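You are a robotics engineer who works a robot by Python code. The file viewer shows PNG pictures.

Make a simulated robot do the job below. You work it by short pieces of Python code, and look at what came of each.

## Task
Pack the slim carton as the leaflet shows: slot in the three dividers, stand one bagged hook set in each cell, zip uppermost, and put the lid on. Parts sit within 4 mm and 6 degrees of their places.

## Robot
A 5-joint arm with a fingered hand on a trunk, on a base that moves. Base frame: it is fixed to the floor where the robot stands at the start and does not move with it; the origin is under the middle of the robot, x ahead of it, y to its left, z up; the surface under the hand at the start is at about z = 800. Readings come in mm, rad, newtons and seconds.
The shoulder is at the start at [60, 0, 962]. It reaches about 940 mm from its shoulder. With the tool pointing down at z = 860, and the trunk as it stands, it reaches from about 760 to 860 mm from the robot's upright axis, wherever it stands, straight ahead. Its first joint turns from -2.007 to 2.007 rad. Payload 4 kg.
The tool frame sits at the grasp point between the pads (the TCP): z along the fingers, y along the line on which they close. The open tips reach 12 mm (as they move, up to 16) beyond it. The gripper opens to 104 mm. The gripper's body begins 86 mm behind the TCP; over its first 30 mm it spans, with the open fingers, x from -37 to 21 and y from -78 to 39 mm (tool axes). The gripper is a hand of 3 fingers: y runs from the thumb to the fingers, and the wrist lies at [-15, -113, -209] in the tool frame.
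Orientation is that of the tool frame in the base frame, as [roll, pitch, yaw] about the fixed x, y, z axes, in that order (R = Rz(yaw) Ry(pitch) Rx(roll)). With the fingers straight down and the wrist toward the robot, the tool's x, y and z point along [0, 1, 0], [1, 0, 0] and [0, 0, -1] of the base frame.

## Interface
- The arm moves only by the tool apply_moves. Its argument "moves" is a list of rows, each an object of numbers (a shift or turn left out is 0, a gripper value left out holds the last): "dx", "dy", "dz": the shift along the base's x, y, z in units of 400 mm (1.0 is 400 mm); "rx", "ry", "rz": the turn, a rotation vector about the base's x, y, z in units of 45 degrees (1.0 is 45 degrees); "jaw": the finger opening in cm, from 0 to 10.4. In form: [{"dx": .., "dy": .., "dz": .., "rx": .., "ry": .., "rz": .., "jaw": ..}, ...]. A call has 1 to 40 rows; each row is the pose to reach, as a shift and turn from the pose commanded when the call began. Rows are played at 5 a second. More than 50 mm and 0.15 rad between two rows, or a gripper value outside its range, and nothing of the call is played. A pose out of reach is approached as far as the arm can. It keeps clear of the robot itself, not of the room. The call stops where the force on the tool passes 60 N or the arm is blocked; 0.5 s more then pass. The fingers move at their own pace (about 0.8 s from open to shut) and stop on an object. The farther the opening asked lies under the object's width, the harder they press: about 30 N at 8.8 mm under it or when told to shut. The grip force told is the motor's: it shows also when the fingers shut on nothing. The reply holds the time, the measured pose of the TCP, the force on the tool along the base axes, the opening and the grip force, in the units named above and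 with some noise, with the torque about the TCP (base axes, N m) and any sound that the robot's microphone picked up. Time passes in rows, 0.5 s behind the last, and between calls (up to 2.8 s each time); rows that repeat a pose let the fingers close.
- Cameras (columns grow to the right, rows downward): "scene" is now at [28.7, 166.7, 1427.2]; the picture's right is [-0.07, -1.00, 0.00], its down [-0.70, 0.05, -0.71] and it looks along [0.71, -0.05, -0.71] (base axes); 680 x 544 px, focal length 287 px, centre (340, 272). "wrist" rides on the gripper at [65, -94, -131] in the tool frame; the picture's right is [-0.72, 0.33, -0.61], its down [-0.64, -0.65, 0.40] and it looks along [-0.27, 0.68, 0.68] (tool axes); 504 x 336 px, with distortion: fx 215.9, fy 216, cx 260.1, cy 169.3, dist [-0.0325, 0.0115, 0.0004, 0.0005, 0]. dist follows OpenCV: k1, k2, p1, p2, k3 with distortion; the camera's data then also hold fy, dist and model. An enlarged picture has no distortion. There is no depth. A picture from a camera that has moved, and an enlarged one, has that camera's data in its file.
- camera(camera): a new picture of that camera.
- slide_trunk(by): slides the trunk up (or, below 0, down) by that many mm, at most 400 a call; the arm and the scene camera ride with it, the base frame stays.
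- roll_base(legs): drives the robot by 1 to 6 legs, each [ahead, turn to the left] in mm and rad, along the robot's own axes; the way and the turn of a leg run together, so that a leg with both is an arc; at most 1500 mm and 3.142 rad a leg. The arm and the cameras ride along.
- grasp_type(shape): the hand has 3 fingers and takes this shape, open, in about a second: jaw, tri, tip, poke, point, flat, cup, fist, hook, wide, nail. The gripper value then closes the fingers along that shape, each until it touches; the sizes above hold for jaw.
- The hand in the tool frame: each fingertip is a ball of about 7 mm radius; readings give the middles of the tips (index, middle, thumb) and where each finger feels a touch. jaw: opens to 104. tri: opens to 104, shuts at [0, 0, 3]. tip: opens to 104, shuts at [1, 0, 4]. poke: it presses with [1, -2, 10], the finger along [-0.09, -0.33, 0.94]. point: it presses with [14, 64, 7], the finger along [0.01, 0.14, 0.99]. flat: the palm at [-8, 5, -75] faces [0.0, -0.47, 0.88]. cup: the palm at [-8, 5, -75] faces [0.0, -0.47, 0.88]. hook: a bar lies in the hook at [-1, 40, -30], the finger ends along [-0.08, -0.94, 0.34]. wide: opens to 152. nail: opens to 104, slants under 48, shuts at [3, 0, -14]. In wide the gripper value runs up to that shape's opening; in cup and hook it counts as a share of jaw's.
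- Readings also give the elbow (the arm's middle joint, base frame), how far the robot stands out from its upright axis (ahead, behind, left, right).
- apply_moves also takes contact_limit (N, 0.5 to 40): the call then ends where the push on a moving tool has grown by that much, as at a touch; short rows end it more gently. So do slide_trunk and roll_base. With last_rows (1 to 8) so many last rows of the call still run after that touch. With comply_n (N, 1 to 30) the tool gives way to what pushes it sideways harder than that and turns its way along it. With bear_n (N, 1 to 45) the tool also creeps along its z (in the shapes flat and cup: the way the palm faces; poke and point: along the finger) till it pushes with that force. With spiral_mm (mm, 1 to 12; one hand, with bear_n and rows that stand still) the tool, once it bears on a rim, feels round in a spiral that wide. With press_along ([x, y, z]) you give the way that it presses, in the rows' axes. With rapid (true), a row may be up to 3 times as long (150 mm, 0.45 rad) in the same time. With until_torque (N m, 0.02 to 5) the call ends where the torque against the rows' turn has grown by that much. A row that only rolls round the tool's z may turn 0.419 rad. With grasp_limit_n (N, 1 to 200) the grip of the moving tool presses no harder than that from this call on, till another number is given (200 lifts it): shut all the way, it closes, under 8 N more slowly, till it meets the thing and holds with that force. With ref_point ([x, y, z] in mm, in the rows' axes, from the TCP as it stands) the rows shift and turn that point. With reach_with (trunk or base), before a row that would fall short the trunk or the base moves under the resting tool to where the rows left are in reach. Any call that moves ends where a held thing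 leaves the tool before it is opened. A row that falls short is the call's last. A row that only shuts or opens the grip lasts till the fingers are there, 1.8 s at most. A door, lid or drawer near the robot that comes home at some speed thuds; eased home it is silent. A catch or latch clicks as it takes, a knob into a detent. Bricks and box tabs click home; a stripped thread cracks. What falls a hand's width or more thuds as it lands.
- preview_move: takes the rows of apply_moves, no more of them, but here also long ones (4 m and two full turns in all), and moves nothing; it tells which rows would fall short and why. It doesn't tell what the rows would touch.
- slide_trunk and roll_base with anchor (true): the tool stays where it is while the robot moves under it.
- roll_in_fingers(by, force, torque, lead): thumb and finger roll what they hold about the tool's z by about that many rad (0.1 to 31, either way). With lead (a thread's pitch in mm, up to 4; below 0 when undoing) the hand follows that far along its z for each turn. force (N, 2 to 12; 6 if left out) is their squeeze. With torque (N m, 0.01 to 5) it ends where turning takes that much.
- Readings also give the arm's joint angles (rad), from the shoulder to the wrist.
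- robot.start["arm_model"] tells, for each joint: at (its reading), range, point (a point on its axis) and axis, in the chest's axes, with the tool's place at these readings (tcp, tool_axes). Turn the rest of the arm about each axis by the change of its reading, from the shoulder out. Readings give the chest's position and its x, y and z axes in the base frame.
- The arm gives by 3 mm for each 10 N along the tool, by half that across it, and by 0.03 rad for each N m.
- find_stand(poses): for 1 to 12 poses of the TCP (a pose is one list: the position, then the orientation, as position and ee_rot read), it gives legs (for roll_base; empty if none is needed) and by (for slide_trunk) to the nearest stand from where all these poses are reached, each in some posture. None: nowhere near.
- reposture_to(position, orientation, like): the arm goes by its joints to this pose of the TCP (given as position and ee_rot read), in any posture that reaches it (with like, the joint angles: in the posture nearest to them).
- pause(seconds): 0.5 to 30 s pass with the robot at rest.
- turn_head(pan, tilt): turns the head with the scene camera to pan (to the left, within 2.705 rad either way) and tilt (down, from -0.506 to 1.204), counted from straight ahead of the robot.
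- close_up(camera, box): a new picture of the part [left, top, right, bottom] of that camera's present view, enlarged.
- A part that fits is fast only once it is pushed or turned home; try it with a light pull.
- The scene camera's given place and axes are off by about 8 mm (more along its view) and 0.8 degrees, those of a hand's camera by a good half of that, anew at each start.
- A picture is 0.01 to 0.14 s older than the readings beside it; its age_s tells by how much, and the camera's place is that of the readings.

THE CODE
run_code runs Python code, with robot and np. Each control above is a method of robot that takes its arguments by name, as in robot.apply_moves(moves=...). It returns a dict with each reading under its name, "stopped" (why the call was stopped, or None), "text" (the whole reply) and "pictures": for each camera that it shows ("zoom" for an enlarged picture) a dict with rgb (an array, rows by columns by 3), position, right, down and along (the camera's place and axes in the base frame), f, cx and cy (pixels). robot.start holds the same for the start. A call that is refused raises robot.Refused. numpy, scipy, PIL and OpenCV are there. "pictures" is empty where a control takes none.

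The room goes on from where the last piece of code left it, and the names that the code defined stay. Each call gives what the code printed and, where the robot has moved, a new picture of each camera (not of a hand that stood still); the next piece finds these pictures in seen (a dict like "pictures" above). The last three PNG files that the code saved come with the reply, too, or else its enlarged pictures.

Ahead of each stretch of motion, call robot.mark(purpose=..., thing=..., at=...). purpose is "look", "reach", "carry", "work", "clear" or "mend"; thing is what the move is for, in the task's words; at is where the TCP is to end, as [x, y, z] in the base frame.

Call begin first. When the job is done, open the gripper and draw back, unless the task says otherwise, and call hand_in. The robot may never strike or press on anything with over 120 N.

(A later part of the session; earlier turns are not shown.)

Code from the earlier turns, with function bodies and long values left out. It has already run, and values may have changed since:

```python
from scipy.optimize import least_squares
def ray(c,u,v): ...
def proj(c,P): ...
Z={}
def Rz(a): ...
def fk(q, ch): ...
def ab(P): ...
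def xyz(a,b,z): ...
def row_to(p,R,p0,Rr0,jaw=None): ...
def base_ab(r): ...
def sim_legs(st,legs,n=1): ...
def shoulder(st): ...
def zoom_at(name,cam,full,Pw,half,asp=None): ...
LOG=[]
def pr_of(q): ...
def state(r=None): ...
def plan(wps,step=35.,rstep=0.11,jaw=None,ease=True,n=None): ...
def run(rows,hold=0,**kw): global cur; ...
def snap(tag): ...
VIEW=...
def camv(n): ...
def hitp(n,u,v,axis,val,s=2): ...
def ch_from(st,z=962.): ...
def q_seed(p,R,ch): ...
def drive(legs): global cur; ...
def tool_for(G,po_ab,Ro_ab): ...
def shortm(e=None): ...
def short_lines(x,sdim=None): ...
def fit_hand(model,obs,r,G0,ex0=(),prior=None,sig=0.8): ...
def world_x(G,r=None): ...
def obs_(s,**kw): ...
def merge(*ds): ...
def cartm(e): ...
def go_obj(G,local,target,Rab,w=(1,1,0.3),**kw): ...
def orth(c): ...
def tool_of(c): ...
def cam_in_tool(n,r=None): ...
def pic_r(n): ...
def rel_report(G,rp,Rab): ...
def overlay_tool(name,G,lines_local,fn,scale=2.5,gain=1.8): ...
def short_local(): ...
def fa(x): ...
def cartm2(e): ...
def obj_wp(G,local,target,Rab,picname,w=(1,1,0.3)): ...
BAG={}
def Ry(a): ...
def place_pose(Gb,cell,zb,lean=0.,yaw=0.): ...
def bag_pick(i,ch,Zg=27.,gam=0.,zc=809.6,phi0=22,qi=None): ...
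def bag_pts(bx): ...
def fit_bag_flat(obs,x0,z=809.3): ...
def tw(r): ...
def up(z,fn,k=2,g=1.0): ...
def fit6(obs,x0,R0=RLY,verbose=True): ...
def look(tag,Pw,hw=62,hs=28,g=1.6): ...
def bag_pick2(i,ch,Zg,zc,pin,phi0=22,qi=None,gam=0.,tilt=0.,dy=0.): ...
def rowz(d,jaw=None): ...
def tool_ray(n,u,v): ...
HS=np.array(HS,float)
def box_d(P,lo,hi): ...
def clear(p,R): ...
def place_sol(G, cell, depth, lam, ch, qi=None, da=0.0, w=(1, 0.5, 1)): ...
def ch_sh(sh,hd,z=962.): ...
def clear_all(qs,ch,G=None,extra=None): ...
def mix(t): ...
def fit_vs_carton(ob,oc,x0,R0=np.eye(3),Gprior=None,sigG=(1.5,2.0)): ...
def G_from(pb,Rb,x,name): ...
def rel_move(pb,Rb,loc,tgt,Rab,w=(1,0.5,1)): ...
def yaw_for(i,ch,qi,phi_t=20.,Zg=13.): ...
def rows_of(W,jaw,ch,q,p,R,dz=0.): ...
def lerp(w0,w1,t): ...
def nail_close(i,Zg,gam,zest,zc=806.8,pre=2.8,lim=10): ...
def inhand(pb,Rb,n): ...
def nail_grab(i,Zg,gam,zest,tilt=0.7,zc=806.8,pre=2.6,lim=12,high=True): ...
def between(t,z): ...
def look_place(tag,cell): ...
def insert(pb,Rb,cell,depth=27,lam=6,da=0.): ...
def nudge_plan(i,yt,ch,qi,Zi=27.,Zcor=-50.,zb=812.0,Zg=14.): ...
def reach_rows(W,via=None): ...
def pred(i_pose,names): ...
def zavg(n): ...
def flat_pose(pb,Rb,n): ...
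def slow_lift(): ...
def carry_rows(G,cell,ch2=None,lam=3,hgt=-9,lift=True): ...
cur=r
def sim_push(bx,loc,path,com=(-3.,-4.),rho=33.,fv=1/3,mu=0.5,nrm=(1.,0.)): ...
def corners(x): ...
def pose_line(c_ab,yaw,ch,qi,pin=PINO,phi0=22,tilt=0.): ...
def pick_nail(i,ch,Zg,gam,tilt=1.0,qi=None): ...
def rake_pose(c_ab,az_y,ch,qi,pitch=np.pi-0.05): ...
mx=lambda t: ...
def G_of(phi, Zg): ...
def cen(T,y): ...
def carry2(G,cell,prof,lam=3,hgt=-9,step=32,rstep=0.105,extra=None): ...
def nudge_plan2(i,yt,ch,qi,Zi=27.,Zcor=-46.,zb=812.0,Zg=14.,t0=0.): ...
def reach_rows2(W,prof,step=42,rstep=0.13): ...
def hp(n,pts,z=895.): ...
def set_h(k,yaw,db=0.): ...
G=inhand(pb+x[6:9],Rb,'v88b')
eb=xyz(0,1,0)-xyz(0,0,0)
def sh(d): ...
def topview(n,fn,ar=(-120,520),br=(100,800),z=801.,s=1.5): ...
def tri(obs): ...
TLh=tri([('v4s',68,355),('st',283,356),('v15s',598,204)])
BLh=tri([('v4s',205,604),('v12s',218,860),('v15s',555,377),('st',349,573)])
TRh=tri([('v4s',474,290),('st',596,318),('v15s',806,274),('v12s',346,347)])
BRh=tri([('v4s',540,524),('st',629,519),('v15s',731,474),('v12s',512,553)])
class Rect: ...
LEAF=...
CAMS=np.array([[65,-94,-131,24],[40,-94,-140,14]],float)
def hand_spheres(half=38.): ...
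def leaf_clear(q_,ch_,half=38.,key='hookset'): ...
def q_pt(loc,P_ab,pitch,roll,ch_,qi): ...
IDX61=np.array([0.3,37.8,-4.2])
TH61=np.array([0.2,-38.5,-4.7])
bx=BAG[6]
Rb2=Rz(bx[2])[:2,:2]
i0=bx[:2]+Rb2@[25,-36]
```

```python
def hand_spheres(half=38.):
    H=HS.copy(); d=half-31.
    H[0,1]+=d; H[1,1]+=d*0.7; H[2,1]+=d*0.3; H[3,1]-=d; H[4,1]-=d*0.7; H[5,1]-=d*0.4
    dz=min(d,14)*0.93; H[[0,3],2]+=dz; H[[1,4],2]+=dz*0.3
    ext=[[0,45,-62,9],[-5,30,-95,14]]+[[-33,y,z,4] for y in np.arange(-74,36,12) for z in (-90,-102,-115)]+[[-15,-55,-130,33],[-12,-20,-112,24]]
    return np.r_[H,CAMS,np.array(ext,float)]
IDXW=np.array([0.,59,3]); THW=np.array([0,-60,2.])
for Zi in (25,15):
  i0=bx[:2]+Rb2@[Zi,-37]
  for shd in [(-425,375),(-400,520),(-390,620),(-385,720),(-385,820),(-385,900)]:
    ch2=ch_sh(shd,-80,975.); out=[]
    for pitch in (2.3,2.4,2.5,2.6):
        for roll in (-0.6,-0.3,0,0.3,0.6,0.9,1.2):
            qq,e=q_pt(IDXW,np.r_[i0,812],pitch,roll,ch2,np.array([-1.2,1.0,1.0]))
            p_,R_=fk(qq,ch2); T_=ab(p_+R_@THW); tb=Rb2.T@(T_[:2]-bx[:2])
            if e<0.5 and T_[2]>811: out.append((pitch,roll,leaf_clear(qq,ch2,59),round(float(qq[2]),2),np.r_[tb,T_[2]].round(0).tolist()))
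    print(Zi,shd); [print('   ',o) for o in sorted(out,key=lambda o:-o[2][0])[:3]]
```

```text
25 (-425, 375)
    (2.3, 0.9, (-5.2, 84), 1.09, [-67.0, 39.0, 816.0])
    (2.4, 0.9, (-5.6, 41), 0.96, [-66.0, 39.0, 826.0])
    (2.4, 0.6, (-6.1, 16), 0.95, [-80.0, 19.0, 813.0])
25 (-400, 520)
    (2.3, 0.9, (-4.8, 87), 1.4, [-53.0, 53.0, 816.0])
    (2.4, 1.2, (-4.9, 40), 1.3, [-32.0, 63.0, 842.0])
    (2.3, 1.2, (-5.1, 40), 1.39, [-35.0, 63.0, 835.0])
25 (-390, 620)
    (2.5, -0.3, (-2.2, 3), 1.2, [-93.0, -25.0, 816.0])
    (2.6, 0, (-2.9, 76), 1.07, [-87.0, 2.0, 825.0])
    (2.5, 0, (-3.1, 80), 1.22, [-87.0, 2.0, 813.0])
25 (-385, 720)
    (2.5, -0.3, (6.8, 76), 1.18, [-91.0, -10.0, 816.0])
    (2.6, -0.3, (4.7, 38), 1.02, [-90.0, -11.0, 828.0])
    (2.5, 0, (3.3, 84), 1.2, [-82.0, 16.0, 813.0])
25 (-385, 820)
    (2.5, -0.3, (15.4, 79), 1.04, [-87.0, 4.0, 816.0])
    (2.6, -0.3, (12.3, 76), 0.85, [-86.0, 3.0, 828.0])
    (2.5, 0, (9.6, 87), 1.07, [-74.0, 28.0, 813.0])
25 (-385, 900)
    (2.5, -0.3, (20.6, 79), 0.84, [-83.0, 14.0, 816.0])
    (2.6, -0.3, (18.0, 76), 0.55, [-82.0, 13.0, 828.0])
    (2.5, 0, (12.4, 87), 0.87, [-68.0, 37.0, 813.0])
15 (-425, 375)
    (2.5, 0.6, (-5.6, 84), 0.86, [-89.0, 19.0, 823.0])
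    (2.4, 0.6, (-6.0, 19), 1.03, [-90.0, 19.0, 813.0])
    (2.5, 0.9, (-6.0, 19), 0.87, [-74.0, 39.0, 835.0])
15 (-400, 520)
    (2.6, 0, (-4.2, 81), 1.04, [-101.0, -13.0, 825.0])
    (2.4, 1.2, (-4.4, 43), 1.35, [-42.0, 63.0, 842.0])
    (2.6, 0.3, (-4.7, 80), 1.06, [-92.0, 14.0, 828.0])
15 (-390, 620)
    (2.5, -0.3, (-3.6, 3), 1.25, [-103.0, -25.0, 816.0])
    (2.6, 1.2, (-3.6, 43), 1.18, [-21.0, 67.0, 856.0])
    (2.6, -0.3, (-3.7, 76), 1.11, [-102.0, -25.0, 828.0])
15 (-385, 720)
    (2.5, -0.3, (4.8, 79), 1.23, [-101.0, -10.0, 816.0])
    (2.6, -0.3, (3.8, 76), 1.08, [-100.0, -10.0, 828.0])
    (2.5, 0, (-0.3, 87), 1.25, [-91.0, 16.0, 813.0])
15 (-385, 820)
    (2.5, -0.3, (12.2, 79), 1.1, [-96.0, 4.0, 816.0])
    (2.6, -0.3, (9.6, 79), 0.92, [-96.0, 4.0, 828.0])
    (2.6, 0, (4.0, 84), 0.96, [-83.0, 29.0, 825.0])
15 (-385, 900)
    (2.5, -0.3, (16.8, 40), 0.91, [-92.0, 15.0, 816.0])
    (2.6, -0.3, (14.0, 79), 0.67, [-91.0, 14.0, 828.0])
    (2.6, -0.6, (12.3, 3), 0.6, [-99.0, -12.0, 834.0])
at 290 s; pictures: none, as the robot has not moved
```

```python
ch,q,p,R=state()
def prev_q(qt):
    pt,Rt=fk(np.array(qt),ch); n=6; rows=[]
    for k in range(1,n+1):
        qq=q+(np.array(qt)-q)*k/n; rows.append(row_to(*fk(qq,ch),p,R))
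    return robot.preview_move(moves=rows)['text'].split('\n')[0][:250]
chL=ch_sh((-432,352),-68,972.)
for depth in (-9,30):
    wp,e,qq=place_sol(G,'LN',depth,5,chL,qi=np.array([-0.6,0.5,2.5,-1.5,1.6])); print(depth,qq.round(2),e.round(1),prev_q(qq))
G6=G_of(15,15)
wp,e,qq=place_sol(G6,'LN',-9,3,chL,qi=np.array([-0.6,0.5,2.5,-1.5,1.6])); print(qq.round(2),e.round(1),prev_q(qq))
for cn in [(316,666),(300,660),(285,660)]:
    BAG[9]=np.r_[cn,np.radians(80)]; qi=np.array([-1.55,1.1,0.8,0.5,0.5])
    from scipy.optimize import brentq
    f=lambda y: pose_line(np.r_[np.array(cn)+Rz(y)[:2,:2]@[14,0],811],y,chL,qi)[2]-18.5
    y=brentq(f,1.2,1.7); wp,qq,phi=pose_line(np.r_[np.array(cn)+Rz(y)[:2,:2]@[14,0],809],y,chL,qi)
    print(cn,np.degrees(y).round(1),qq.round(2),leaf_clear(qq,chL),corners(np.r_[cn,y]).round(0).tolist())
# sweep simulation
def sweep(bx0,Zi,yt,da0,da1,step=2.):
    x=np.array(bx0); loc=np.array([Zi,-28.5]); P_=x[:2]+Rz(x[2])[:2,:2]@loc; path=[P_.copy()]; xs=[x.copy()]
    while x[2]<yt:
        t=(x[2]-bx0[2])/(yt-bx0[2]); d=x[2]+np.pi/2+np.radians(da0+(da1-da0)*t); v=step*np.array([np.cos(d),np.sin(d)])
        o,loc=sim_push(x,loc,[v],nrm=(0.,1.)); x=o[-1]; P_=P_+v; path.append(P_.copy()); xs.append(x.copy())
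    return np.array(path),np.array(xs),loc
for Zi in (22,26,30):
    for da in (-10,0,10,18):
        path,xs,loc=sweep(bx,Zi,np.radians(87),da,da); print(Zi,da,len(path)*2,path[-1].round(0),xs[-1][:2].round(0),loc.round(1),corners(xs[-1]).max(0).round(0))
```

```text
-9 [-0.53  0.37  2.53 -1.36  1.59] [ 0.1 -0.2  1. ] every row is in reach
30 [-0.53  0.52  2.51 -1.48  1.59] [-0.   0.   0.8] every row is in reach
[-0.53  0.51  2.5  -1.61  1.7 ] [-0.   0.   0.1] every row is in reach
(316, 666) 88.8 [-1.56  1.2   0.65  0.58  0.51] (35.3, 41) [[288.0, 707.0], [346.0, 706.0], [344.0, 625.0], [286.0, 626.0]]
(300, 660) 88.8 [-1.56  1.1   0.84  0.49  0.51] (29.0, 87) [[272.0, 701.0], [330.0, 700.0], [328.0, 619.0], [270.0, 620.0]]
(285, 660) 89.2 [-1.57  1.04  0.95  0.43  0.51] (28.9, 43) [[257.0, 701.0], [315.0, 700.0], [313.0, 619.0], [255.0, 620.0]]
22 -10 106 [321. 686.] [291. 665.] [ 22.  -28.5] [322. 707.]
22 0 122 [297. 682.] [268. 662.] [ 22.  -28.5] [299. 703.]
22 10 148 [265. 678.] [236. 658.] [ 22.  -28.5] [267. 699.]
22 18 186 [224. 672.] [194. 652.] [ 22.  -28.5] [225. 694.]
26 -10 100 [328. 682.] [299. 657.] [ 26.  -28.5] [329. 698.]
26 0 112 [309. 678.] [279. 653.] [ 26.  -28.5] [310. 694.]
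26 10 132 [282. 672.] [252. 647.] [ 26.  -28.5] [283. 689.]
26 18 166 [244. 665.] [215. 644.] [ 23.2 -28.5] [246. 686.]
30 -10 94 [336. 680.] [306. 651.] [ 30.  -28.5] [337. 693.]
30 0 104 [319. 675.] [289. 646.] [ 30.  -28.5] [319. 688.]
30 10 122 [294. 668.] [265. 639.] [ 30.  -28.5] [295. 681.]
30 18 152 [260. 661.] [230. 638.] [ 24.  -28.5] [261. 680.]
at 290 s; pictures: scene, wrist
```

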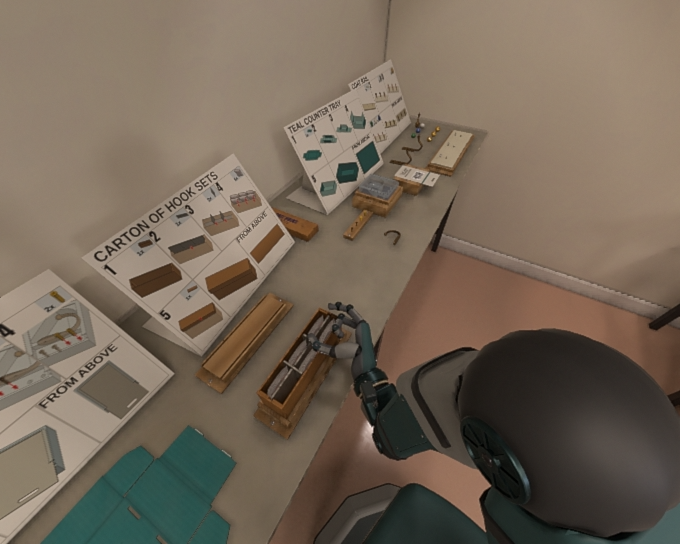

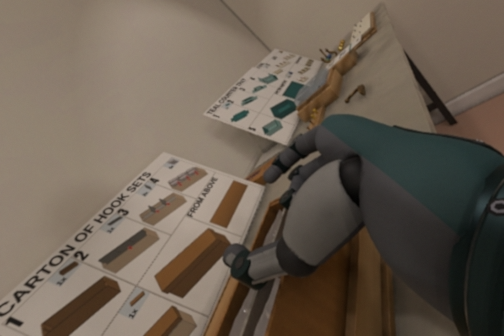

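```python
ch,q,p,R=state(); pr=pr_of(q)
wps=[(p+xyz(6,-3,24)-xyz(0,0,0),pr[0]+0.06,pr[1]-0.08,7.0),(xyz(20,-82,985),pr[0]+0.4,pr[1]-0.6,8.8),(xyz(45,-100,985),2.35,0.45,10.4)]
rows,qs=plan(wps,step=40,rstep=0.14); print(len(rows),{k:v for k,v in clear_all(qs,ch).items() if v[0]<40},np.max(qs,0).round(2),qs[-1].round(2))
b0=base_ab(cur); legs=[[-55.,float(np.radians(-88.5)-b0[2])],[-590.,0.]]; S=sim_legs(b0,legs,6)
print(np.round([[s_[0],s_[1],np.degrees(s_[2])] for s_ in S[5::2]]),shoulder(S[-1]),min(np.hypot(s_[0]+58,s_[1]-689) for s_ in S))
robot.mark(purpose='reach',thing='bagged hook set',at=list(map(float,xyz(335,625,812))))
r=run(rows)
r=drive(legs)
r=robot.turn_head(pan=1.28,tilt=0.75); cur=r; LOG.append(r)
w,s=snap('v92'); VIEW['v92s']='92s'; VIEW['v92w']='92w'; up(s,'/tmp/a.png',2,1.3)
zh=zoom_at('v92h','scene',s,xyz(345,625,809),26); up(zh,'/tmp/b.png',2,1.5); VIEW['v92h']='92s'; pred(BAG[6],['v92h'])
```

```text
13 {'carton': (26.4, 0, 8)} [-1.22  0.4   2.53  0.29  1.53] [-1.24  0.16  1.9   0.29  0.45]
[[-417.  314.  -89.]
 [-422.  510.  -89.]
 [-427.  707.  -89.]
 [-432.  904.  -89.]] [-430.743  843.531] 369.59950315698364
t 293.3 stop None abz [ 45.7 -99.4 984.8] F [ 0.1 -0.4 -0.1] T [0.01, 0.02, 0.03] open 99.6 grip 0.0 q [-1.236  0.159  1.899  0.3    0.45 ] cz 971.6
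base [-428.9  909.9] -88.5 shoulder [-427.4  849.9]
t 297.7 stop None abz [124.  705.5 985.6] F [ 0.6 -0.3  0.7] T [0.01, 0.03, 0.01] open 100.1 grip 0.1 q [-1.236  0.157  1.901  0.298  0.45 ] cz 972.1
v92h {'zL': (215, 434), 'zR': (575, 254), 'ball': (483, 599), 'bl': (612, 881), 'br': (994, 676), 'tl': (155, 429), 'tr': (538, 246)}
at 299 s; pictures: scene, wrist, a.png, b.png
```

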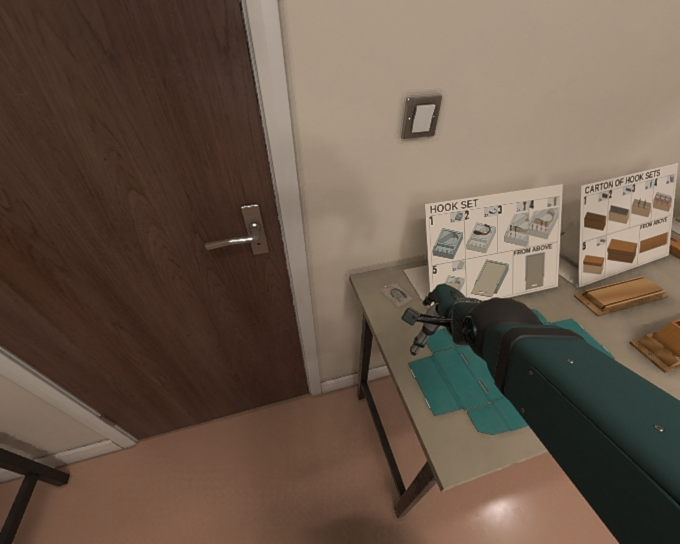

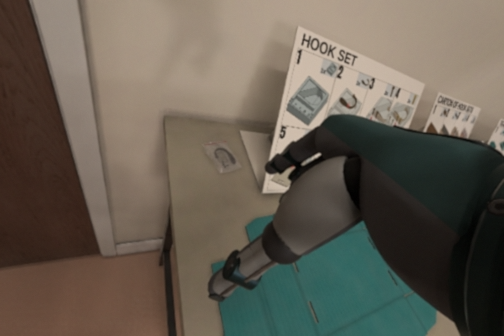

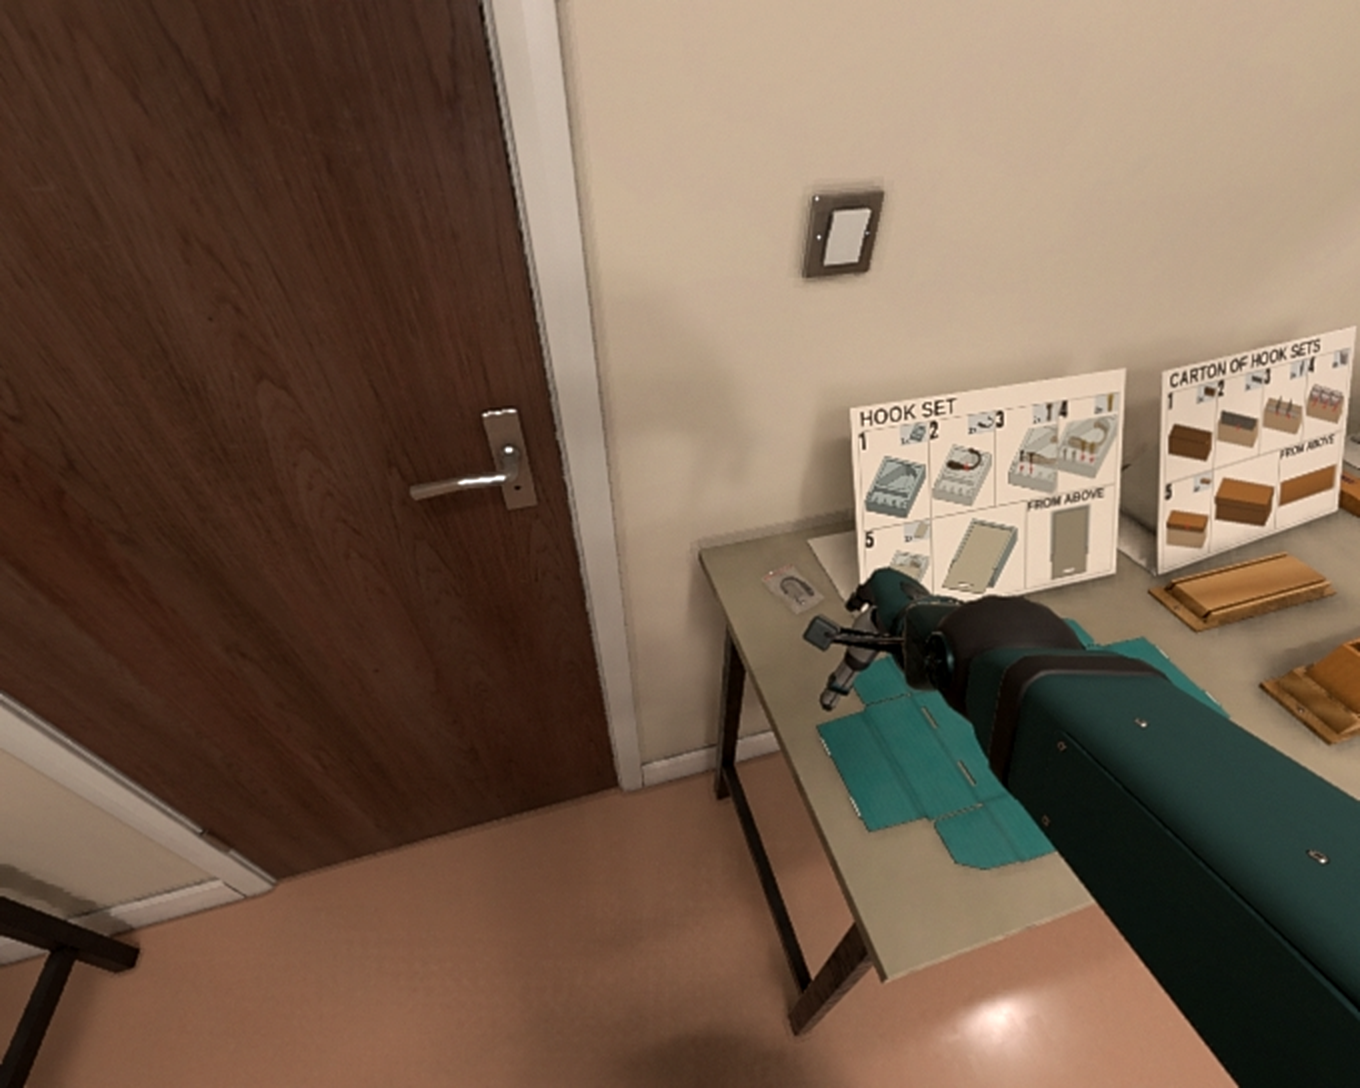

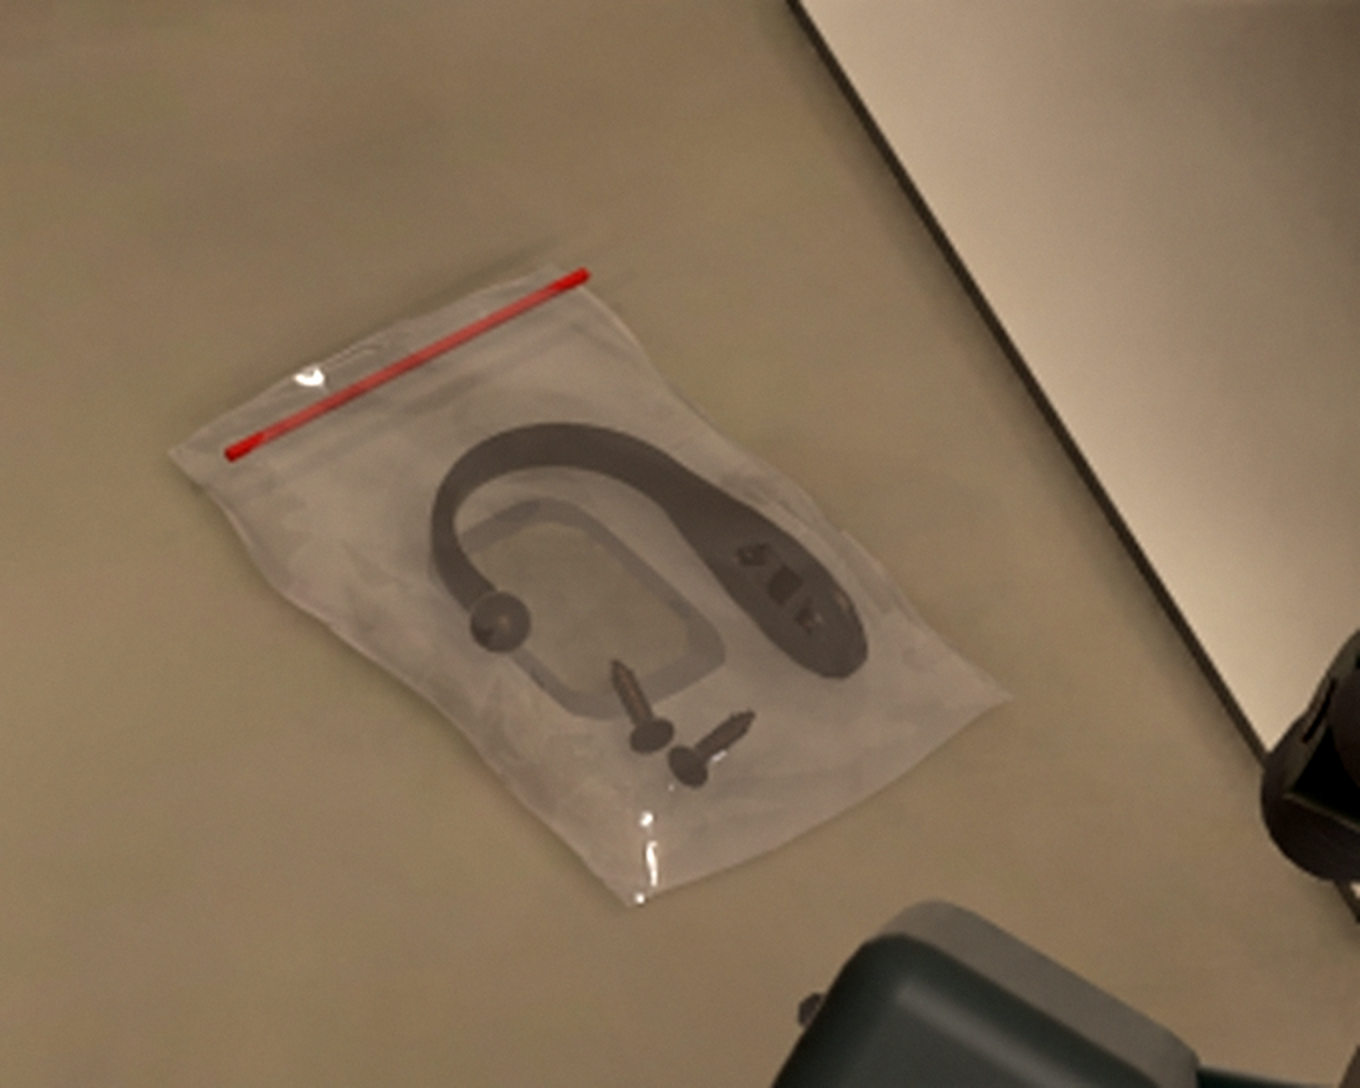

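```python
za=zoom_at('v92a','wrist',w,xyz(345,625,809),42); up(za,'/tmp/c.png',2,1.5); VIEW['v92a']='92w'; pred(BAG[6],['v92a'])
ob=obs_(2,zL=[('v92h',227,457)],zR=[('v92h',589,273)],tl=[('v92h',167,452)],tr=[('v92h',554,263)],bl=[('v92h',630,908)],br=[('v92h',1013,698)],ball=[('v92h',500,622)])
x6=fit_bag_flat(ob,BAG[6])
print('foot',[hitp('v92h',u,v,2,800.5).round(0) for u,v in [(786,0),(1262,760)]],'leaf TL',hitp('v92s',850,407,2,1064.5).round(0),hitp('v92w',299,26,2,1064.5,s=1).round(0),'BL',hitp('v92w',262,193,2,800.5,s=1).round(0))
print('table',hitp('v92s',699,551,2,800.5).round(0),hitp('v92s',886,977,2,800.5).round(0),hitp('v92w',165,118,2,800.5,s=1).round(0)); print(cur['fingertips'])
```

```text
v92a {'zL': (233, 175), 'zR': (492, 136), 'ball': (377, 316), 'bl': (409, 505), 'br': (678, 439), 'tl': (198, 166), 'tr': (472, 131)}
bag [352.7 633.1] 17.0 [ 1.2 -0.1  0.1  0.6  0.9 -0.3 -1.1  1.7 -0.2 -1.3 -0.6 -0.3 -0.2  0.1]
foot [array([439., 567., 800.]), array([309., 569., 800.])] leaf TL [ 409.  565. 1064.] [ 409.  562. 1064.] BL [258. 567. 800.]
table [473. 741. 800.] [-102.  744.  800.] [465. 739. 800.]
[[0.6, 53.2, 5.2], [-9.3, -4.1, -47.4], [-0.4, -60.8, 2.5]]
at 299 s; pictures: c.png
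```

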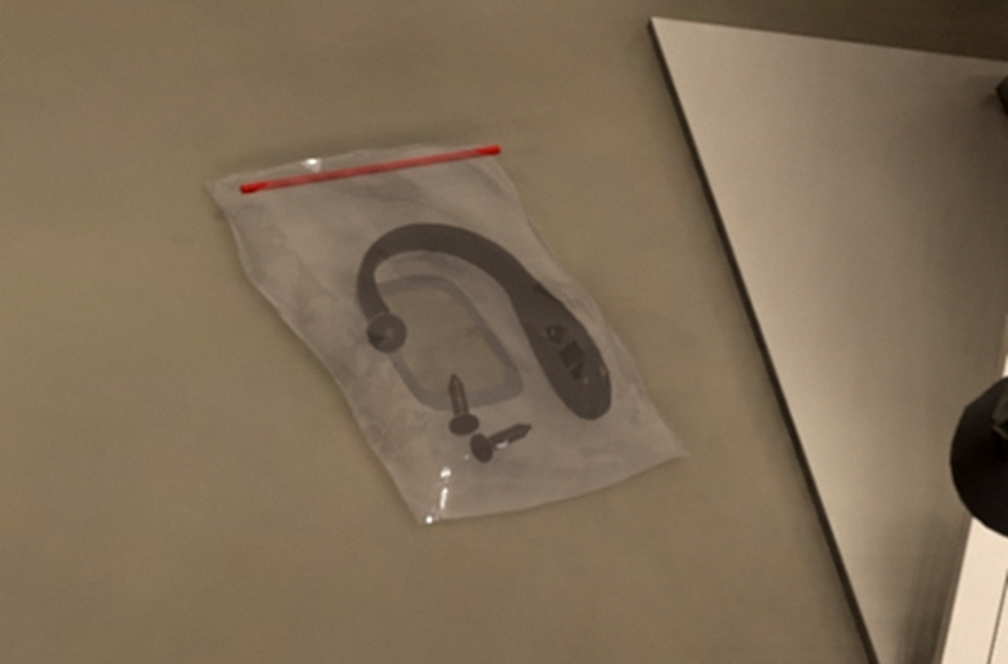

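```python
obw=obs_(2,zL=[('v92a',240,189)],zR=[('v92a',500,149)],tl=[('v92a',206,185)],tr=[('v92a',480,145)],bl=[('v92a',421,523)],br=[('v92a',689,455)],ball=[('v92a',386,333)])
x6w=fit_bag_flat(obw,BAG[6])
BAG[6]=0.5*(x6+x6w); bx=BAG[6]; Rb2=Rz(bx[2])[:2,:2]
LEAF['hookset']=Rect((259,570,800),(410,566,1065),(250,148,800))
ch,q,p,R=state(); IDXW=np.array([0.4,53.5,4.8]); THW=np.array([-0.3,-60.5,2.4])
path,xs,loc=sweep(bx,25,np.radians(84),-10,-10,step=1.)
cen_=np.array([P_+Rz(x_[2])[:2,:2]@[0,-4.8] for P_,x_ in zip(path,xs)]); print(len(path),xs[-1][:2].round(1),corners(xs[-1]).round(0).tolist())
N=12; idx=np.round(np.linspace(0,len(path)-1,N+1)).astype(int)
i0=bx[:2]+Rb2@[25,-37.5]
KP=[(np.r_[i0+[-10,14],850],2.5,-0.25),(np.r_[i0+[-2,3],829],2.52,-0.3),(np.r_[i0,817],2.52,-0.3),(np.r_[i0,812],2.52,-0.3)]+[(np.r_[cen_[j],812],2.52,-0.3+0.2*k/N) for k,j in enumerate(idx)]
QS=[];qi=np.array([-1.25,1.1,0.9])
for k,(P_,pi_,ro_) in enumerate(KP):
    qi,e=q_pt(IDXW,P_,pi_,ro_,ch,qi); QS.append(qi); p_,R_=fk(qi,ch); T_=ab(p_+R_@THW); xb=bx if k<4 else xs[idx[k-4]]
    print(P_.round(0),qi.round(2),round(e,1),leaf_clear(qi,ch,57),'thumb',T_.round(0),(Rz(xb[2])[:2,:2].T@(T_[:2]-xb[:2])).round(0))
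```

```text
bag [352.4 632.5] 17.1 [ 0.6  1.1 -0.1  0.5 -0.2 -1.2 -0.4  0.1 -0.2  0.1 -0.1 -0.3  0.2 -0.2]
95 [296.5 658.5] [[272.0, 702.0], [329.0, 696.0], [321.0, 615.0], [264.0, 621.0]]
[377. 618. 850.] [-1.24  1.1   0.65  0.75 -0.25] 0.0 (28.2, 85) thumb [264. 629. 855.] [-86.  23.]
[385. 607. 829.] [-1.24  1.25  0.41  0.86 -0.3 ] 0.0 (19.8, 79) thumb [272. 615. 837.] [-82.   7.]
[387. 604. 817.] [-1.23  1.29  0.36  0.87 -0.3 ] 0.0 (17.8, 76) thumb [274. 612. 825.] [-81.   4.]
[387. 604. 812.] [-1.23  1.29  0.37  0.85 -0.3 ] 0.0 (17.6, 76) thumb [274. 612. 820.] [-81.   4.]
[386. 608. 812.] [-1.24  1.26  0.44  0.82 -0.3 ] 0.0 (21.4, 76) thumb [273. 616. 820.] [-81.   7.]
[385. 616. 812.] [-1.25  1.22  0.52  0.78 -0.28] 0.0 (28.8, 76) thumb [272. 624. 819.] [-76.  18.]
[384. 624. 812.] [-1.25  1.18  0.58  0.75 -0.27] 0.0 (35.7, 79) thumb [270. 633. 819.] [-71.  28.]
[381. 632. 812.] [-1.26  1.15  0.65  0.72 -0.25] 0.0 (42.4, 79) thumb [268. 641. 819.] [-64.  38.]
[378. 638. 812.] [-1.27  1.12  0.71  0.69 -0.23] 0.0 (48.2, 79) thumb [265. 648. 819.] [-57.  46.]
[375. 646. 812.] [-1.28  1.09  0.77  0.66 -0.22] 0.0 (54.1, 40) thumb [261. 656. 818.] [-48.  54.]
[370. 652. 812.] [-1.28  1.06  0.83  0.63 -0.2 ] 0.0 (59.8, 82) thumb [257. 664. 818.] [-38.  61.]
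[365. 659. 812.] [-1.29  1.02  0.89  0.6  -0.18] 0.0 (64.7, 85) thumb [252. 671. 818.] [-27.  68.]
[359. 664. 812.] [-1.29  0.99  0.95  0.57 -0.17] 0.0 (69.1, 85) thumb [246. 677. 818.] [-16.  73.]
[354. 669. 812.] [-1.3   0.97  1.    0.55 -0.15] 0.0 (71.9, 88) thumb [241. 683. 818.] [-6. 76.]
[347. 673. 812.] [-1.3   0.94  1.06  0.52 -0.13] 0.0 (75.0, 42) thumb [234. 688. 818.] [ 6. 79.]
[340. 677. 812.] [-1.3   0.91  1.11  0.5  -0.12] 0.0 (77.9, 42) thumb [227. 693. 818.] [19. 80.]
[332. 680. 812.] [-1.3   0.88  1.17  0.47 -0.1 ] 0.0 (80.6, 42) thumb [220. 698. 817.] [31. 80.]
at 299 s; pictures: none, as the robot has not moved
```

```python
KP=[(P_,2.485,ro_) for P_,_,ro_ in KP]
QS=[];qi=np.array([-1.25,1.1,0.9])
for P_,pi_,ro_ in KP: qi,e=q_pt(IDXW,P_,pi_,ro_,ch,qi); assert e<0.3; QS.append(qi)
p1=fk(QS[0],ch)[0]
mid=0.5*(p+p1); mid[2]=925
rows,qs=plan([(mid+eb*8,2.43,0.05,10.4),(p1,2.485,-0.25,10.4)],step=40,rstep=0.13)
rows+=[row_to(*fk(q_,ch),p,R,10.4) for q_ in QS[1:]]; qs+=QS[1:]
print(len(rows),min(leaf_clear(q_,ch,57) for q_ in qs),np.min(qs,0).round(2),min(ab(fk(q_,ch)[0]+fk(q_,ch)[1]@THW)[2] for q_ in qs))
pv=robot.preview_move(moves=rows); print(pv['text'][:100]); assert 'every row' in pv['text']
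robot.mark(purpose='reach',thing='bagged hook set',at=list(map(float,fk(QS[-1],ch)[0])))
r=run(rows); print(cur['fingertips'],cur.get('touch'))
bn=xs[-1]; look('93',xyz(*bn[:2],808),hw=72,hs=26); pred(bn,['v93a','v93h'])
```

```text
24 (18.5, 79) [-1.3   0.23  0.55  0.32 -0.3 ] 813.4678298097169
every row is in reach
fingertips at the last pose, as now bent (base frame): [[693.0, 729.0, 813.0],
t 304.3 stop None abz [278.  688.5 814.8] F [0.1 0.4 0.6] T [0.01, 0.02, -0.01] open 100.1 grip 0.1 q [-1.302  0.864  1.215  0.412 -0.105] cz 972.1
[[0.6, 53.2, 5.2], [-9.3, -4.1, -47.4], [-0.4, -60.8, 2.5]] None
v93a {'zL': (285, 344), 'zR': (406, 25), 'ball': (488, 425), 'bl': (634, 662), 'br': (681, 319), 'tl': (194, 323), 'tr': (336, -6)}
v93h {'zL': (488, 797), 'zR': (341, 410), 'ball': (766, 685), 'bl': (1140, 751), 'br': (950, 360), 'tl': (405, 855), 'tr': (254, 446)}
at 304 s; pictures: scene, wrist, c.png, b.png
```

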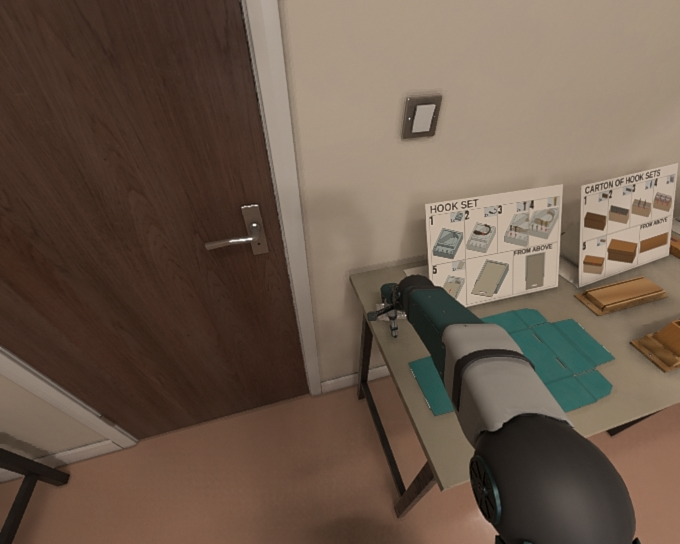

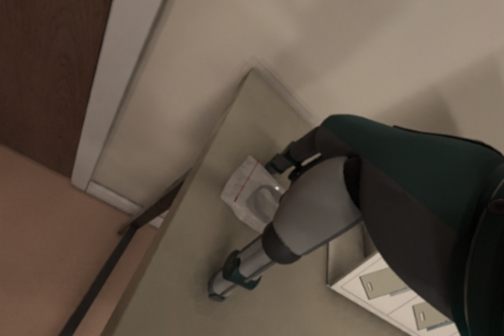

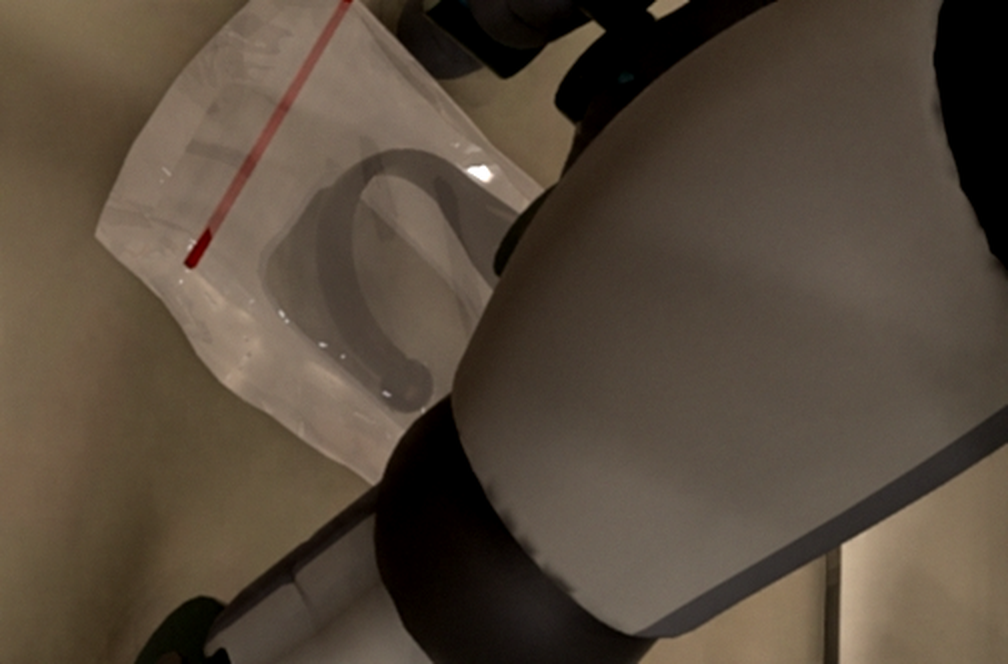

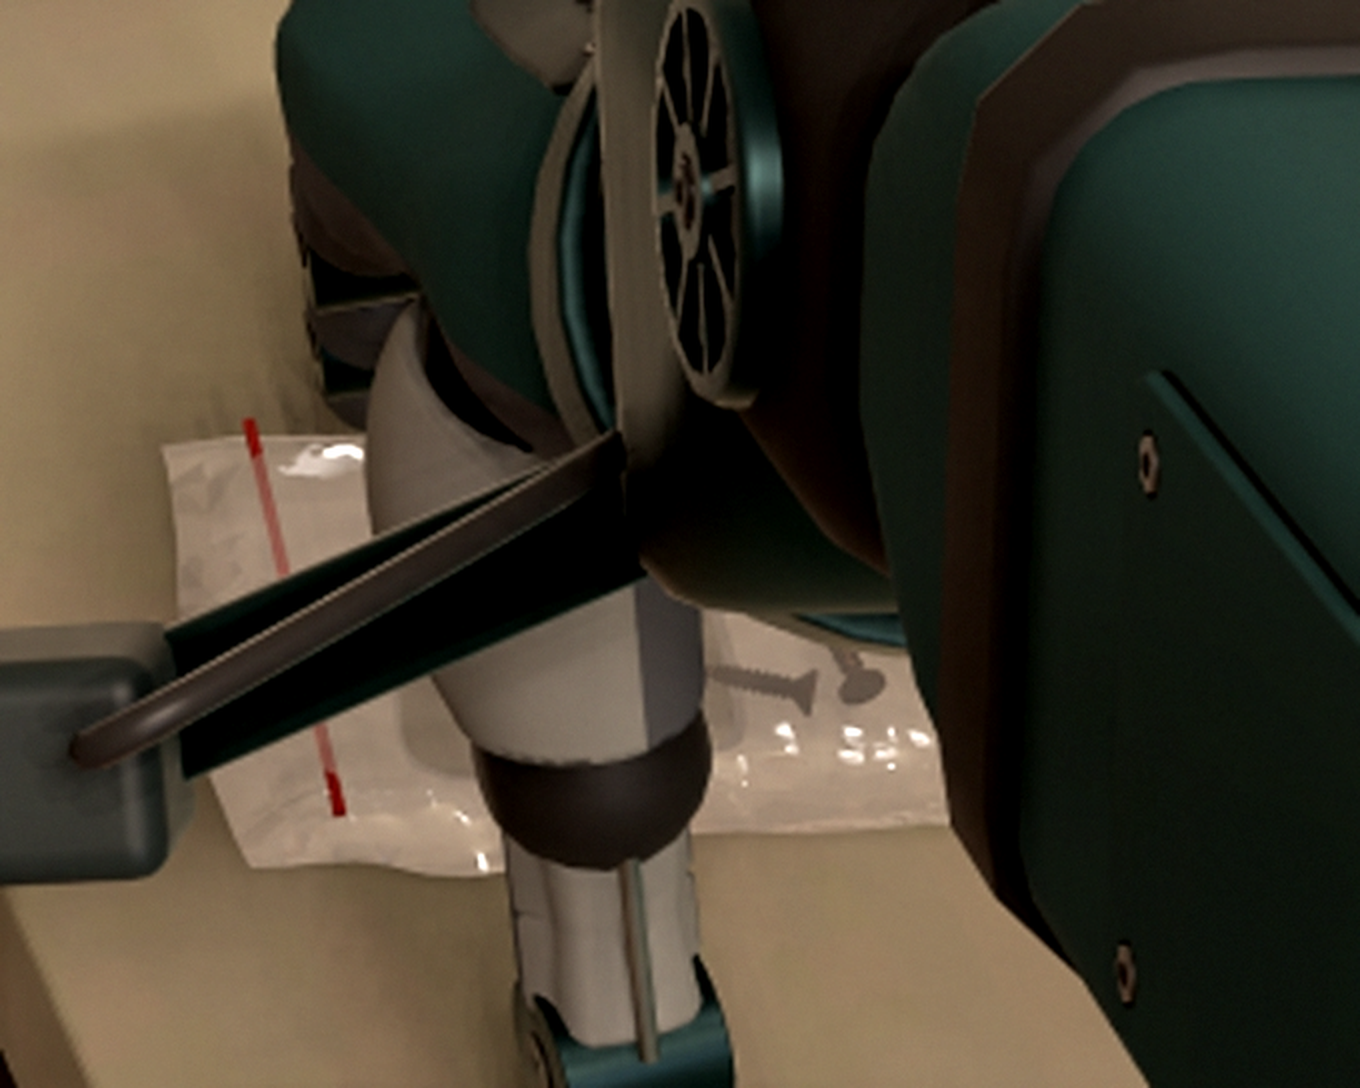

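```python
ob=obs_(2,zL=[('v93a',190,266),('v93h',339,814)],zR=[('v93h',249,421)],tl=[('v93a',95,236),('v93h',250,866)],tr=[('v93h',161,446)],ball=[('v93a',405,386)])
pb,Rb=fit6(ob,np.r_[bn[:2],809,0,0,bn[2]])
xf=flat_pose(pb,Rb,'v93a'); print(xf[:2],np.degrees(xf[2]),corners(xf).round(0).tolist())
x_=fit_bag_flat(ob,bn)
ch,q,p,R=state(); I_=ab(p+R@IDXW); print(I_.round(1),(Rz(xf[2])[:2,:2].T@(I_[:2]-xf[:2])).round(1))
```

```text
pos [294.  672.1 810.2] rot deg [ 0.4 -1.  78.4] off [ 0.2  0.5 -0.1] res [-0.9 -0.4 -0.2  0.6 -0.6 -0.9  0.8 -0.2  0.6 -0.5  0.1  0.7 -0.   0.7  0.1  0.4 -0.1]
[294.199 671.012] 78.44582686981211 [[274.0, 716.0], [331.0, 705.0], [314.0, 626.0], [258.0, 637.0]]
bag [295.1 671.9] 78.6 [-2.1 -2.2  1.2  0.3  0.1  0.1 -0.1 -1.3  2.5 -0.3  1.4  2.2 -0.5 -2. ]
[330.8 679.  810.2] [ 15.1 -34.3]
at 304 s; pictures: none, as the robot has not moved
```

```python
BAG[6]=np.r_[294.5,671.5,np.radians(78.5)]
ch,q,p,R=state(); pr=pr_of(q); b0=base_ab(cur); sh0=shoulder(b0)
az=np.radians(-88.5+88); tgt=xyz(sh0[0]+610*np.cos(az),sh0[1]+610*np.sin(az),905)
wps=[(p+xyz(2,0,26)-xyz(0,0,0),pr[0],pr[1],10.0),(0.55*p+0.45*tgt+[0,0,25],2.46,0.15,8.0),(tgt,2.44,0.45,6.15)]
rows,qs=plan(wps,step=42,rstep=0.14); print(len(rows),qs[-1].round(2),min(leaf_clear(q_,ch,57) for q_ in qs))
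mk=lambda x:[[90.,x[0]],[x[1],float(np.radians(-64)-b0[2]-x[0])]]
s_=least_squares(lambda x: shoulder(sim_legs(b0,mk(x))[-1])-np.array([-433,350.]),[-0.2,400.]); legs=[[float(a_),float(b_)] for a_,b_ in mk(s_.x)]
S=sim_legs(b0,legs,8); print(legs,np.round([[x_[0],x_[1],np.degrees(x_[2])] for x_ in S[3::2]]).tolist(),min(np.hypot(x_[0]+58,x_[1]-689) for x_ in S))
print('leaf during drive',min(leaf_clear(qs[-1],ch_from(x_,972.)) for x_ in S),[ab(fk(qs[-1],ch_from(x_,972.))[0]).round(0).tolist() for x_ in S[3::4]])
robot.mark(purpose='reach',thing='bagged hook set',at=list(map(float,xyz(286,686,808))))
r=run(rows); r=drive(legs)
w,s=snap('v94'); VIEW['v94s']='94s'; VIEW['v94w']='94w'
zh=zoom_at('v94h','scene',s,xyz(*BAG[6][:2],809),26); up(zh,'/tmp/b.png',2,1.5); VIEW['v94h']='94s'
za=zoom_at('v94a','wrist',w,xyz(*BAG[6][:2],809),42); up(za,'/tmp/c.png',2,1.5); VIEW['v94a']='94w'; pred(BAG[6],['v94h','v94a'])
```

```text
7 [-1.49  0.39  1.78  0.26  0.45] (82.5, 42)
[[90.0, -0.5259776752920731], [436.21893816735593, 0.9536056211705006]] [[-433.0, 866.0, -104.0], [-440.0, 844.0, -111.0], [-450.0, 824.0, -119.0], [-490.0, 723.0, -105.0], [-505.0, 615.0, -91.0], [-495.0, 507.0, -78.0], [-459.0, 404.0, -64.0]] 412.45279855865385
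leaf during drive (126.7, 1) [[140.0, 644.0, 905.0], [46.0, 460.0, 905.0], [102.0, 520.0, 905.0], [124.0, 598.0, 905.0]]
t 306.2 stop None abz [182.1 846.8 905.3] F [-0.   0.3 -0.7] T [0.04, -0.01, 0.02] open 64.1 grip 8.5 q [-1.491  0.389  1.785  0.262  0.452] cz 972.1
base [-458.5  404.8] -62.8 shoulder [-431.2  351.5]
t 310.6 stop None abz [122.1 612.1 905.8] F [0.1 0.3 1.3] T [0.01, -0.01, -0.01] open 61.2 grip 0.2 q [-1.492  0.389  1.784  0.265  0.454] cz 972.3
v94h {'zL': (292, 683), 'zR': (491, 339), 'ball': (628, 715), 'bl': (908, 923), 'br': (1089, 550), 'tl': (218, 705), 'tr': (436, 346)}
v94a {'zL': (209, 259), 'zR': (445, 117), 'ball': (446, 399), 'bl': (593, 634), 'br': (797, 449), 'tl': (145, 254), 'tr': (399, 112)}
at 311 s; pictures: scene, wrist, b.png, c.png
```

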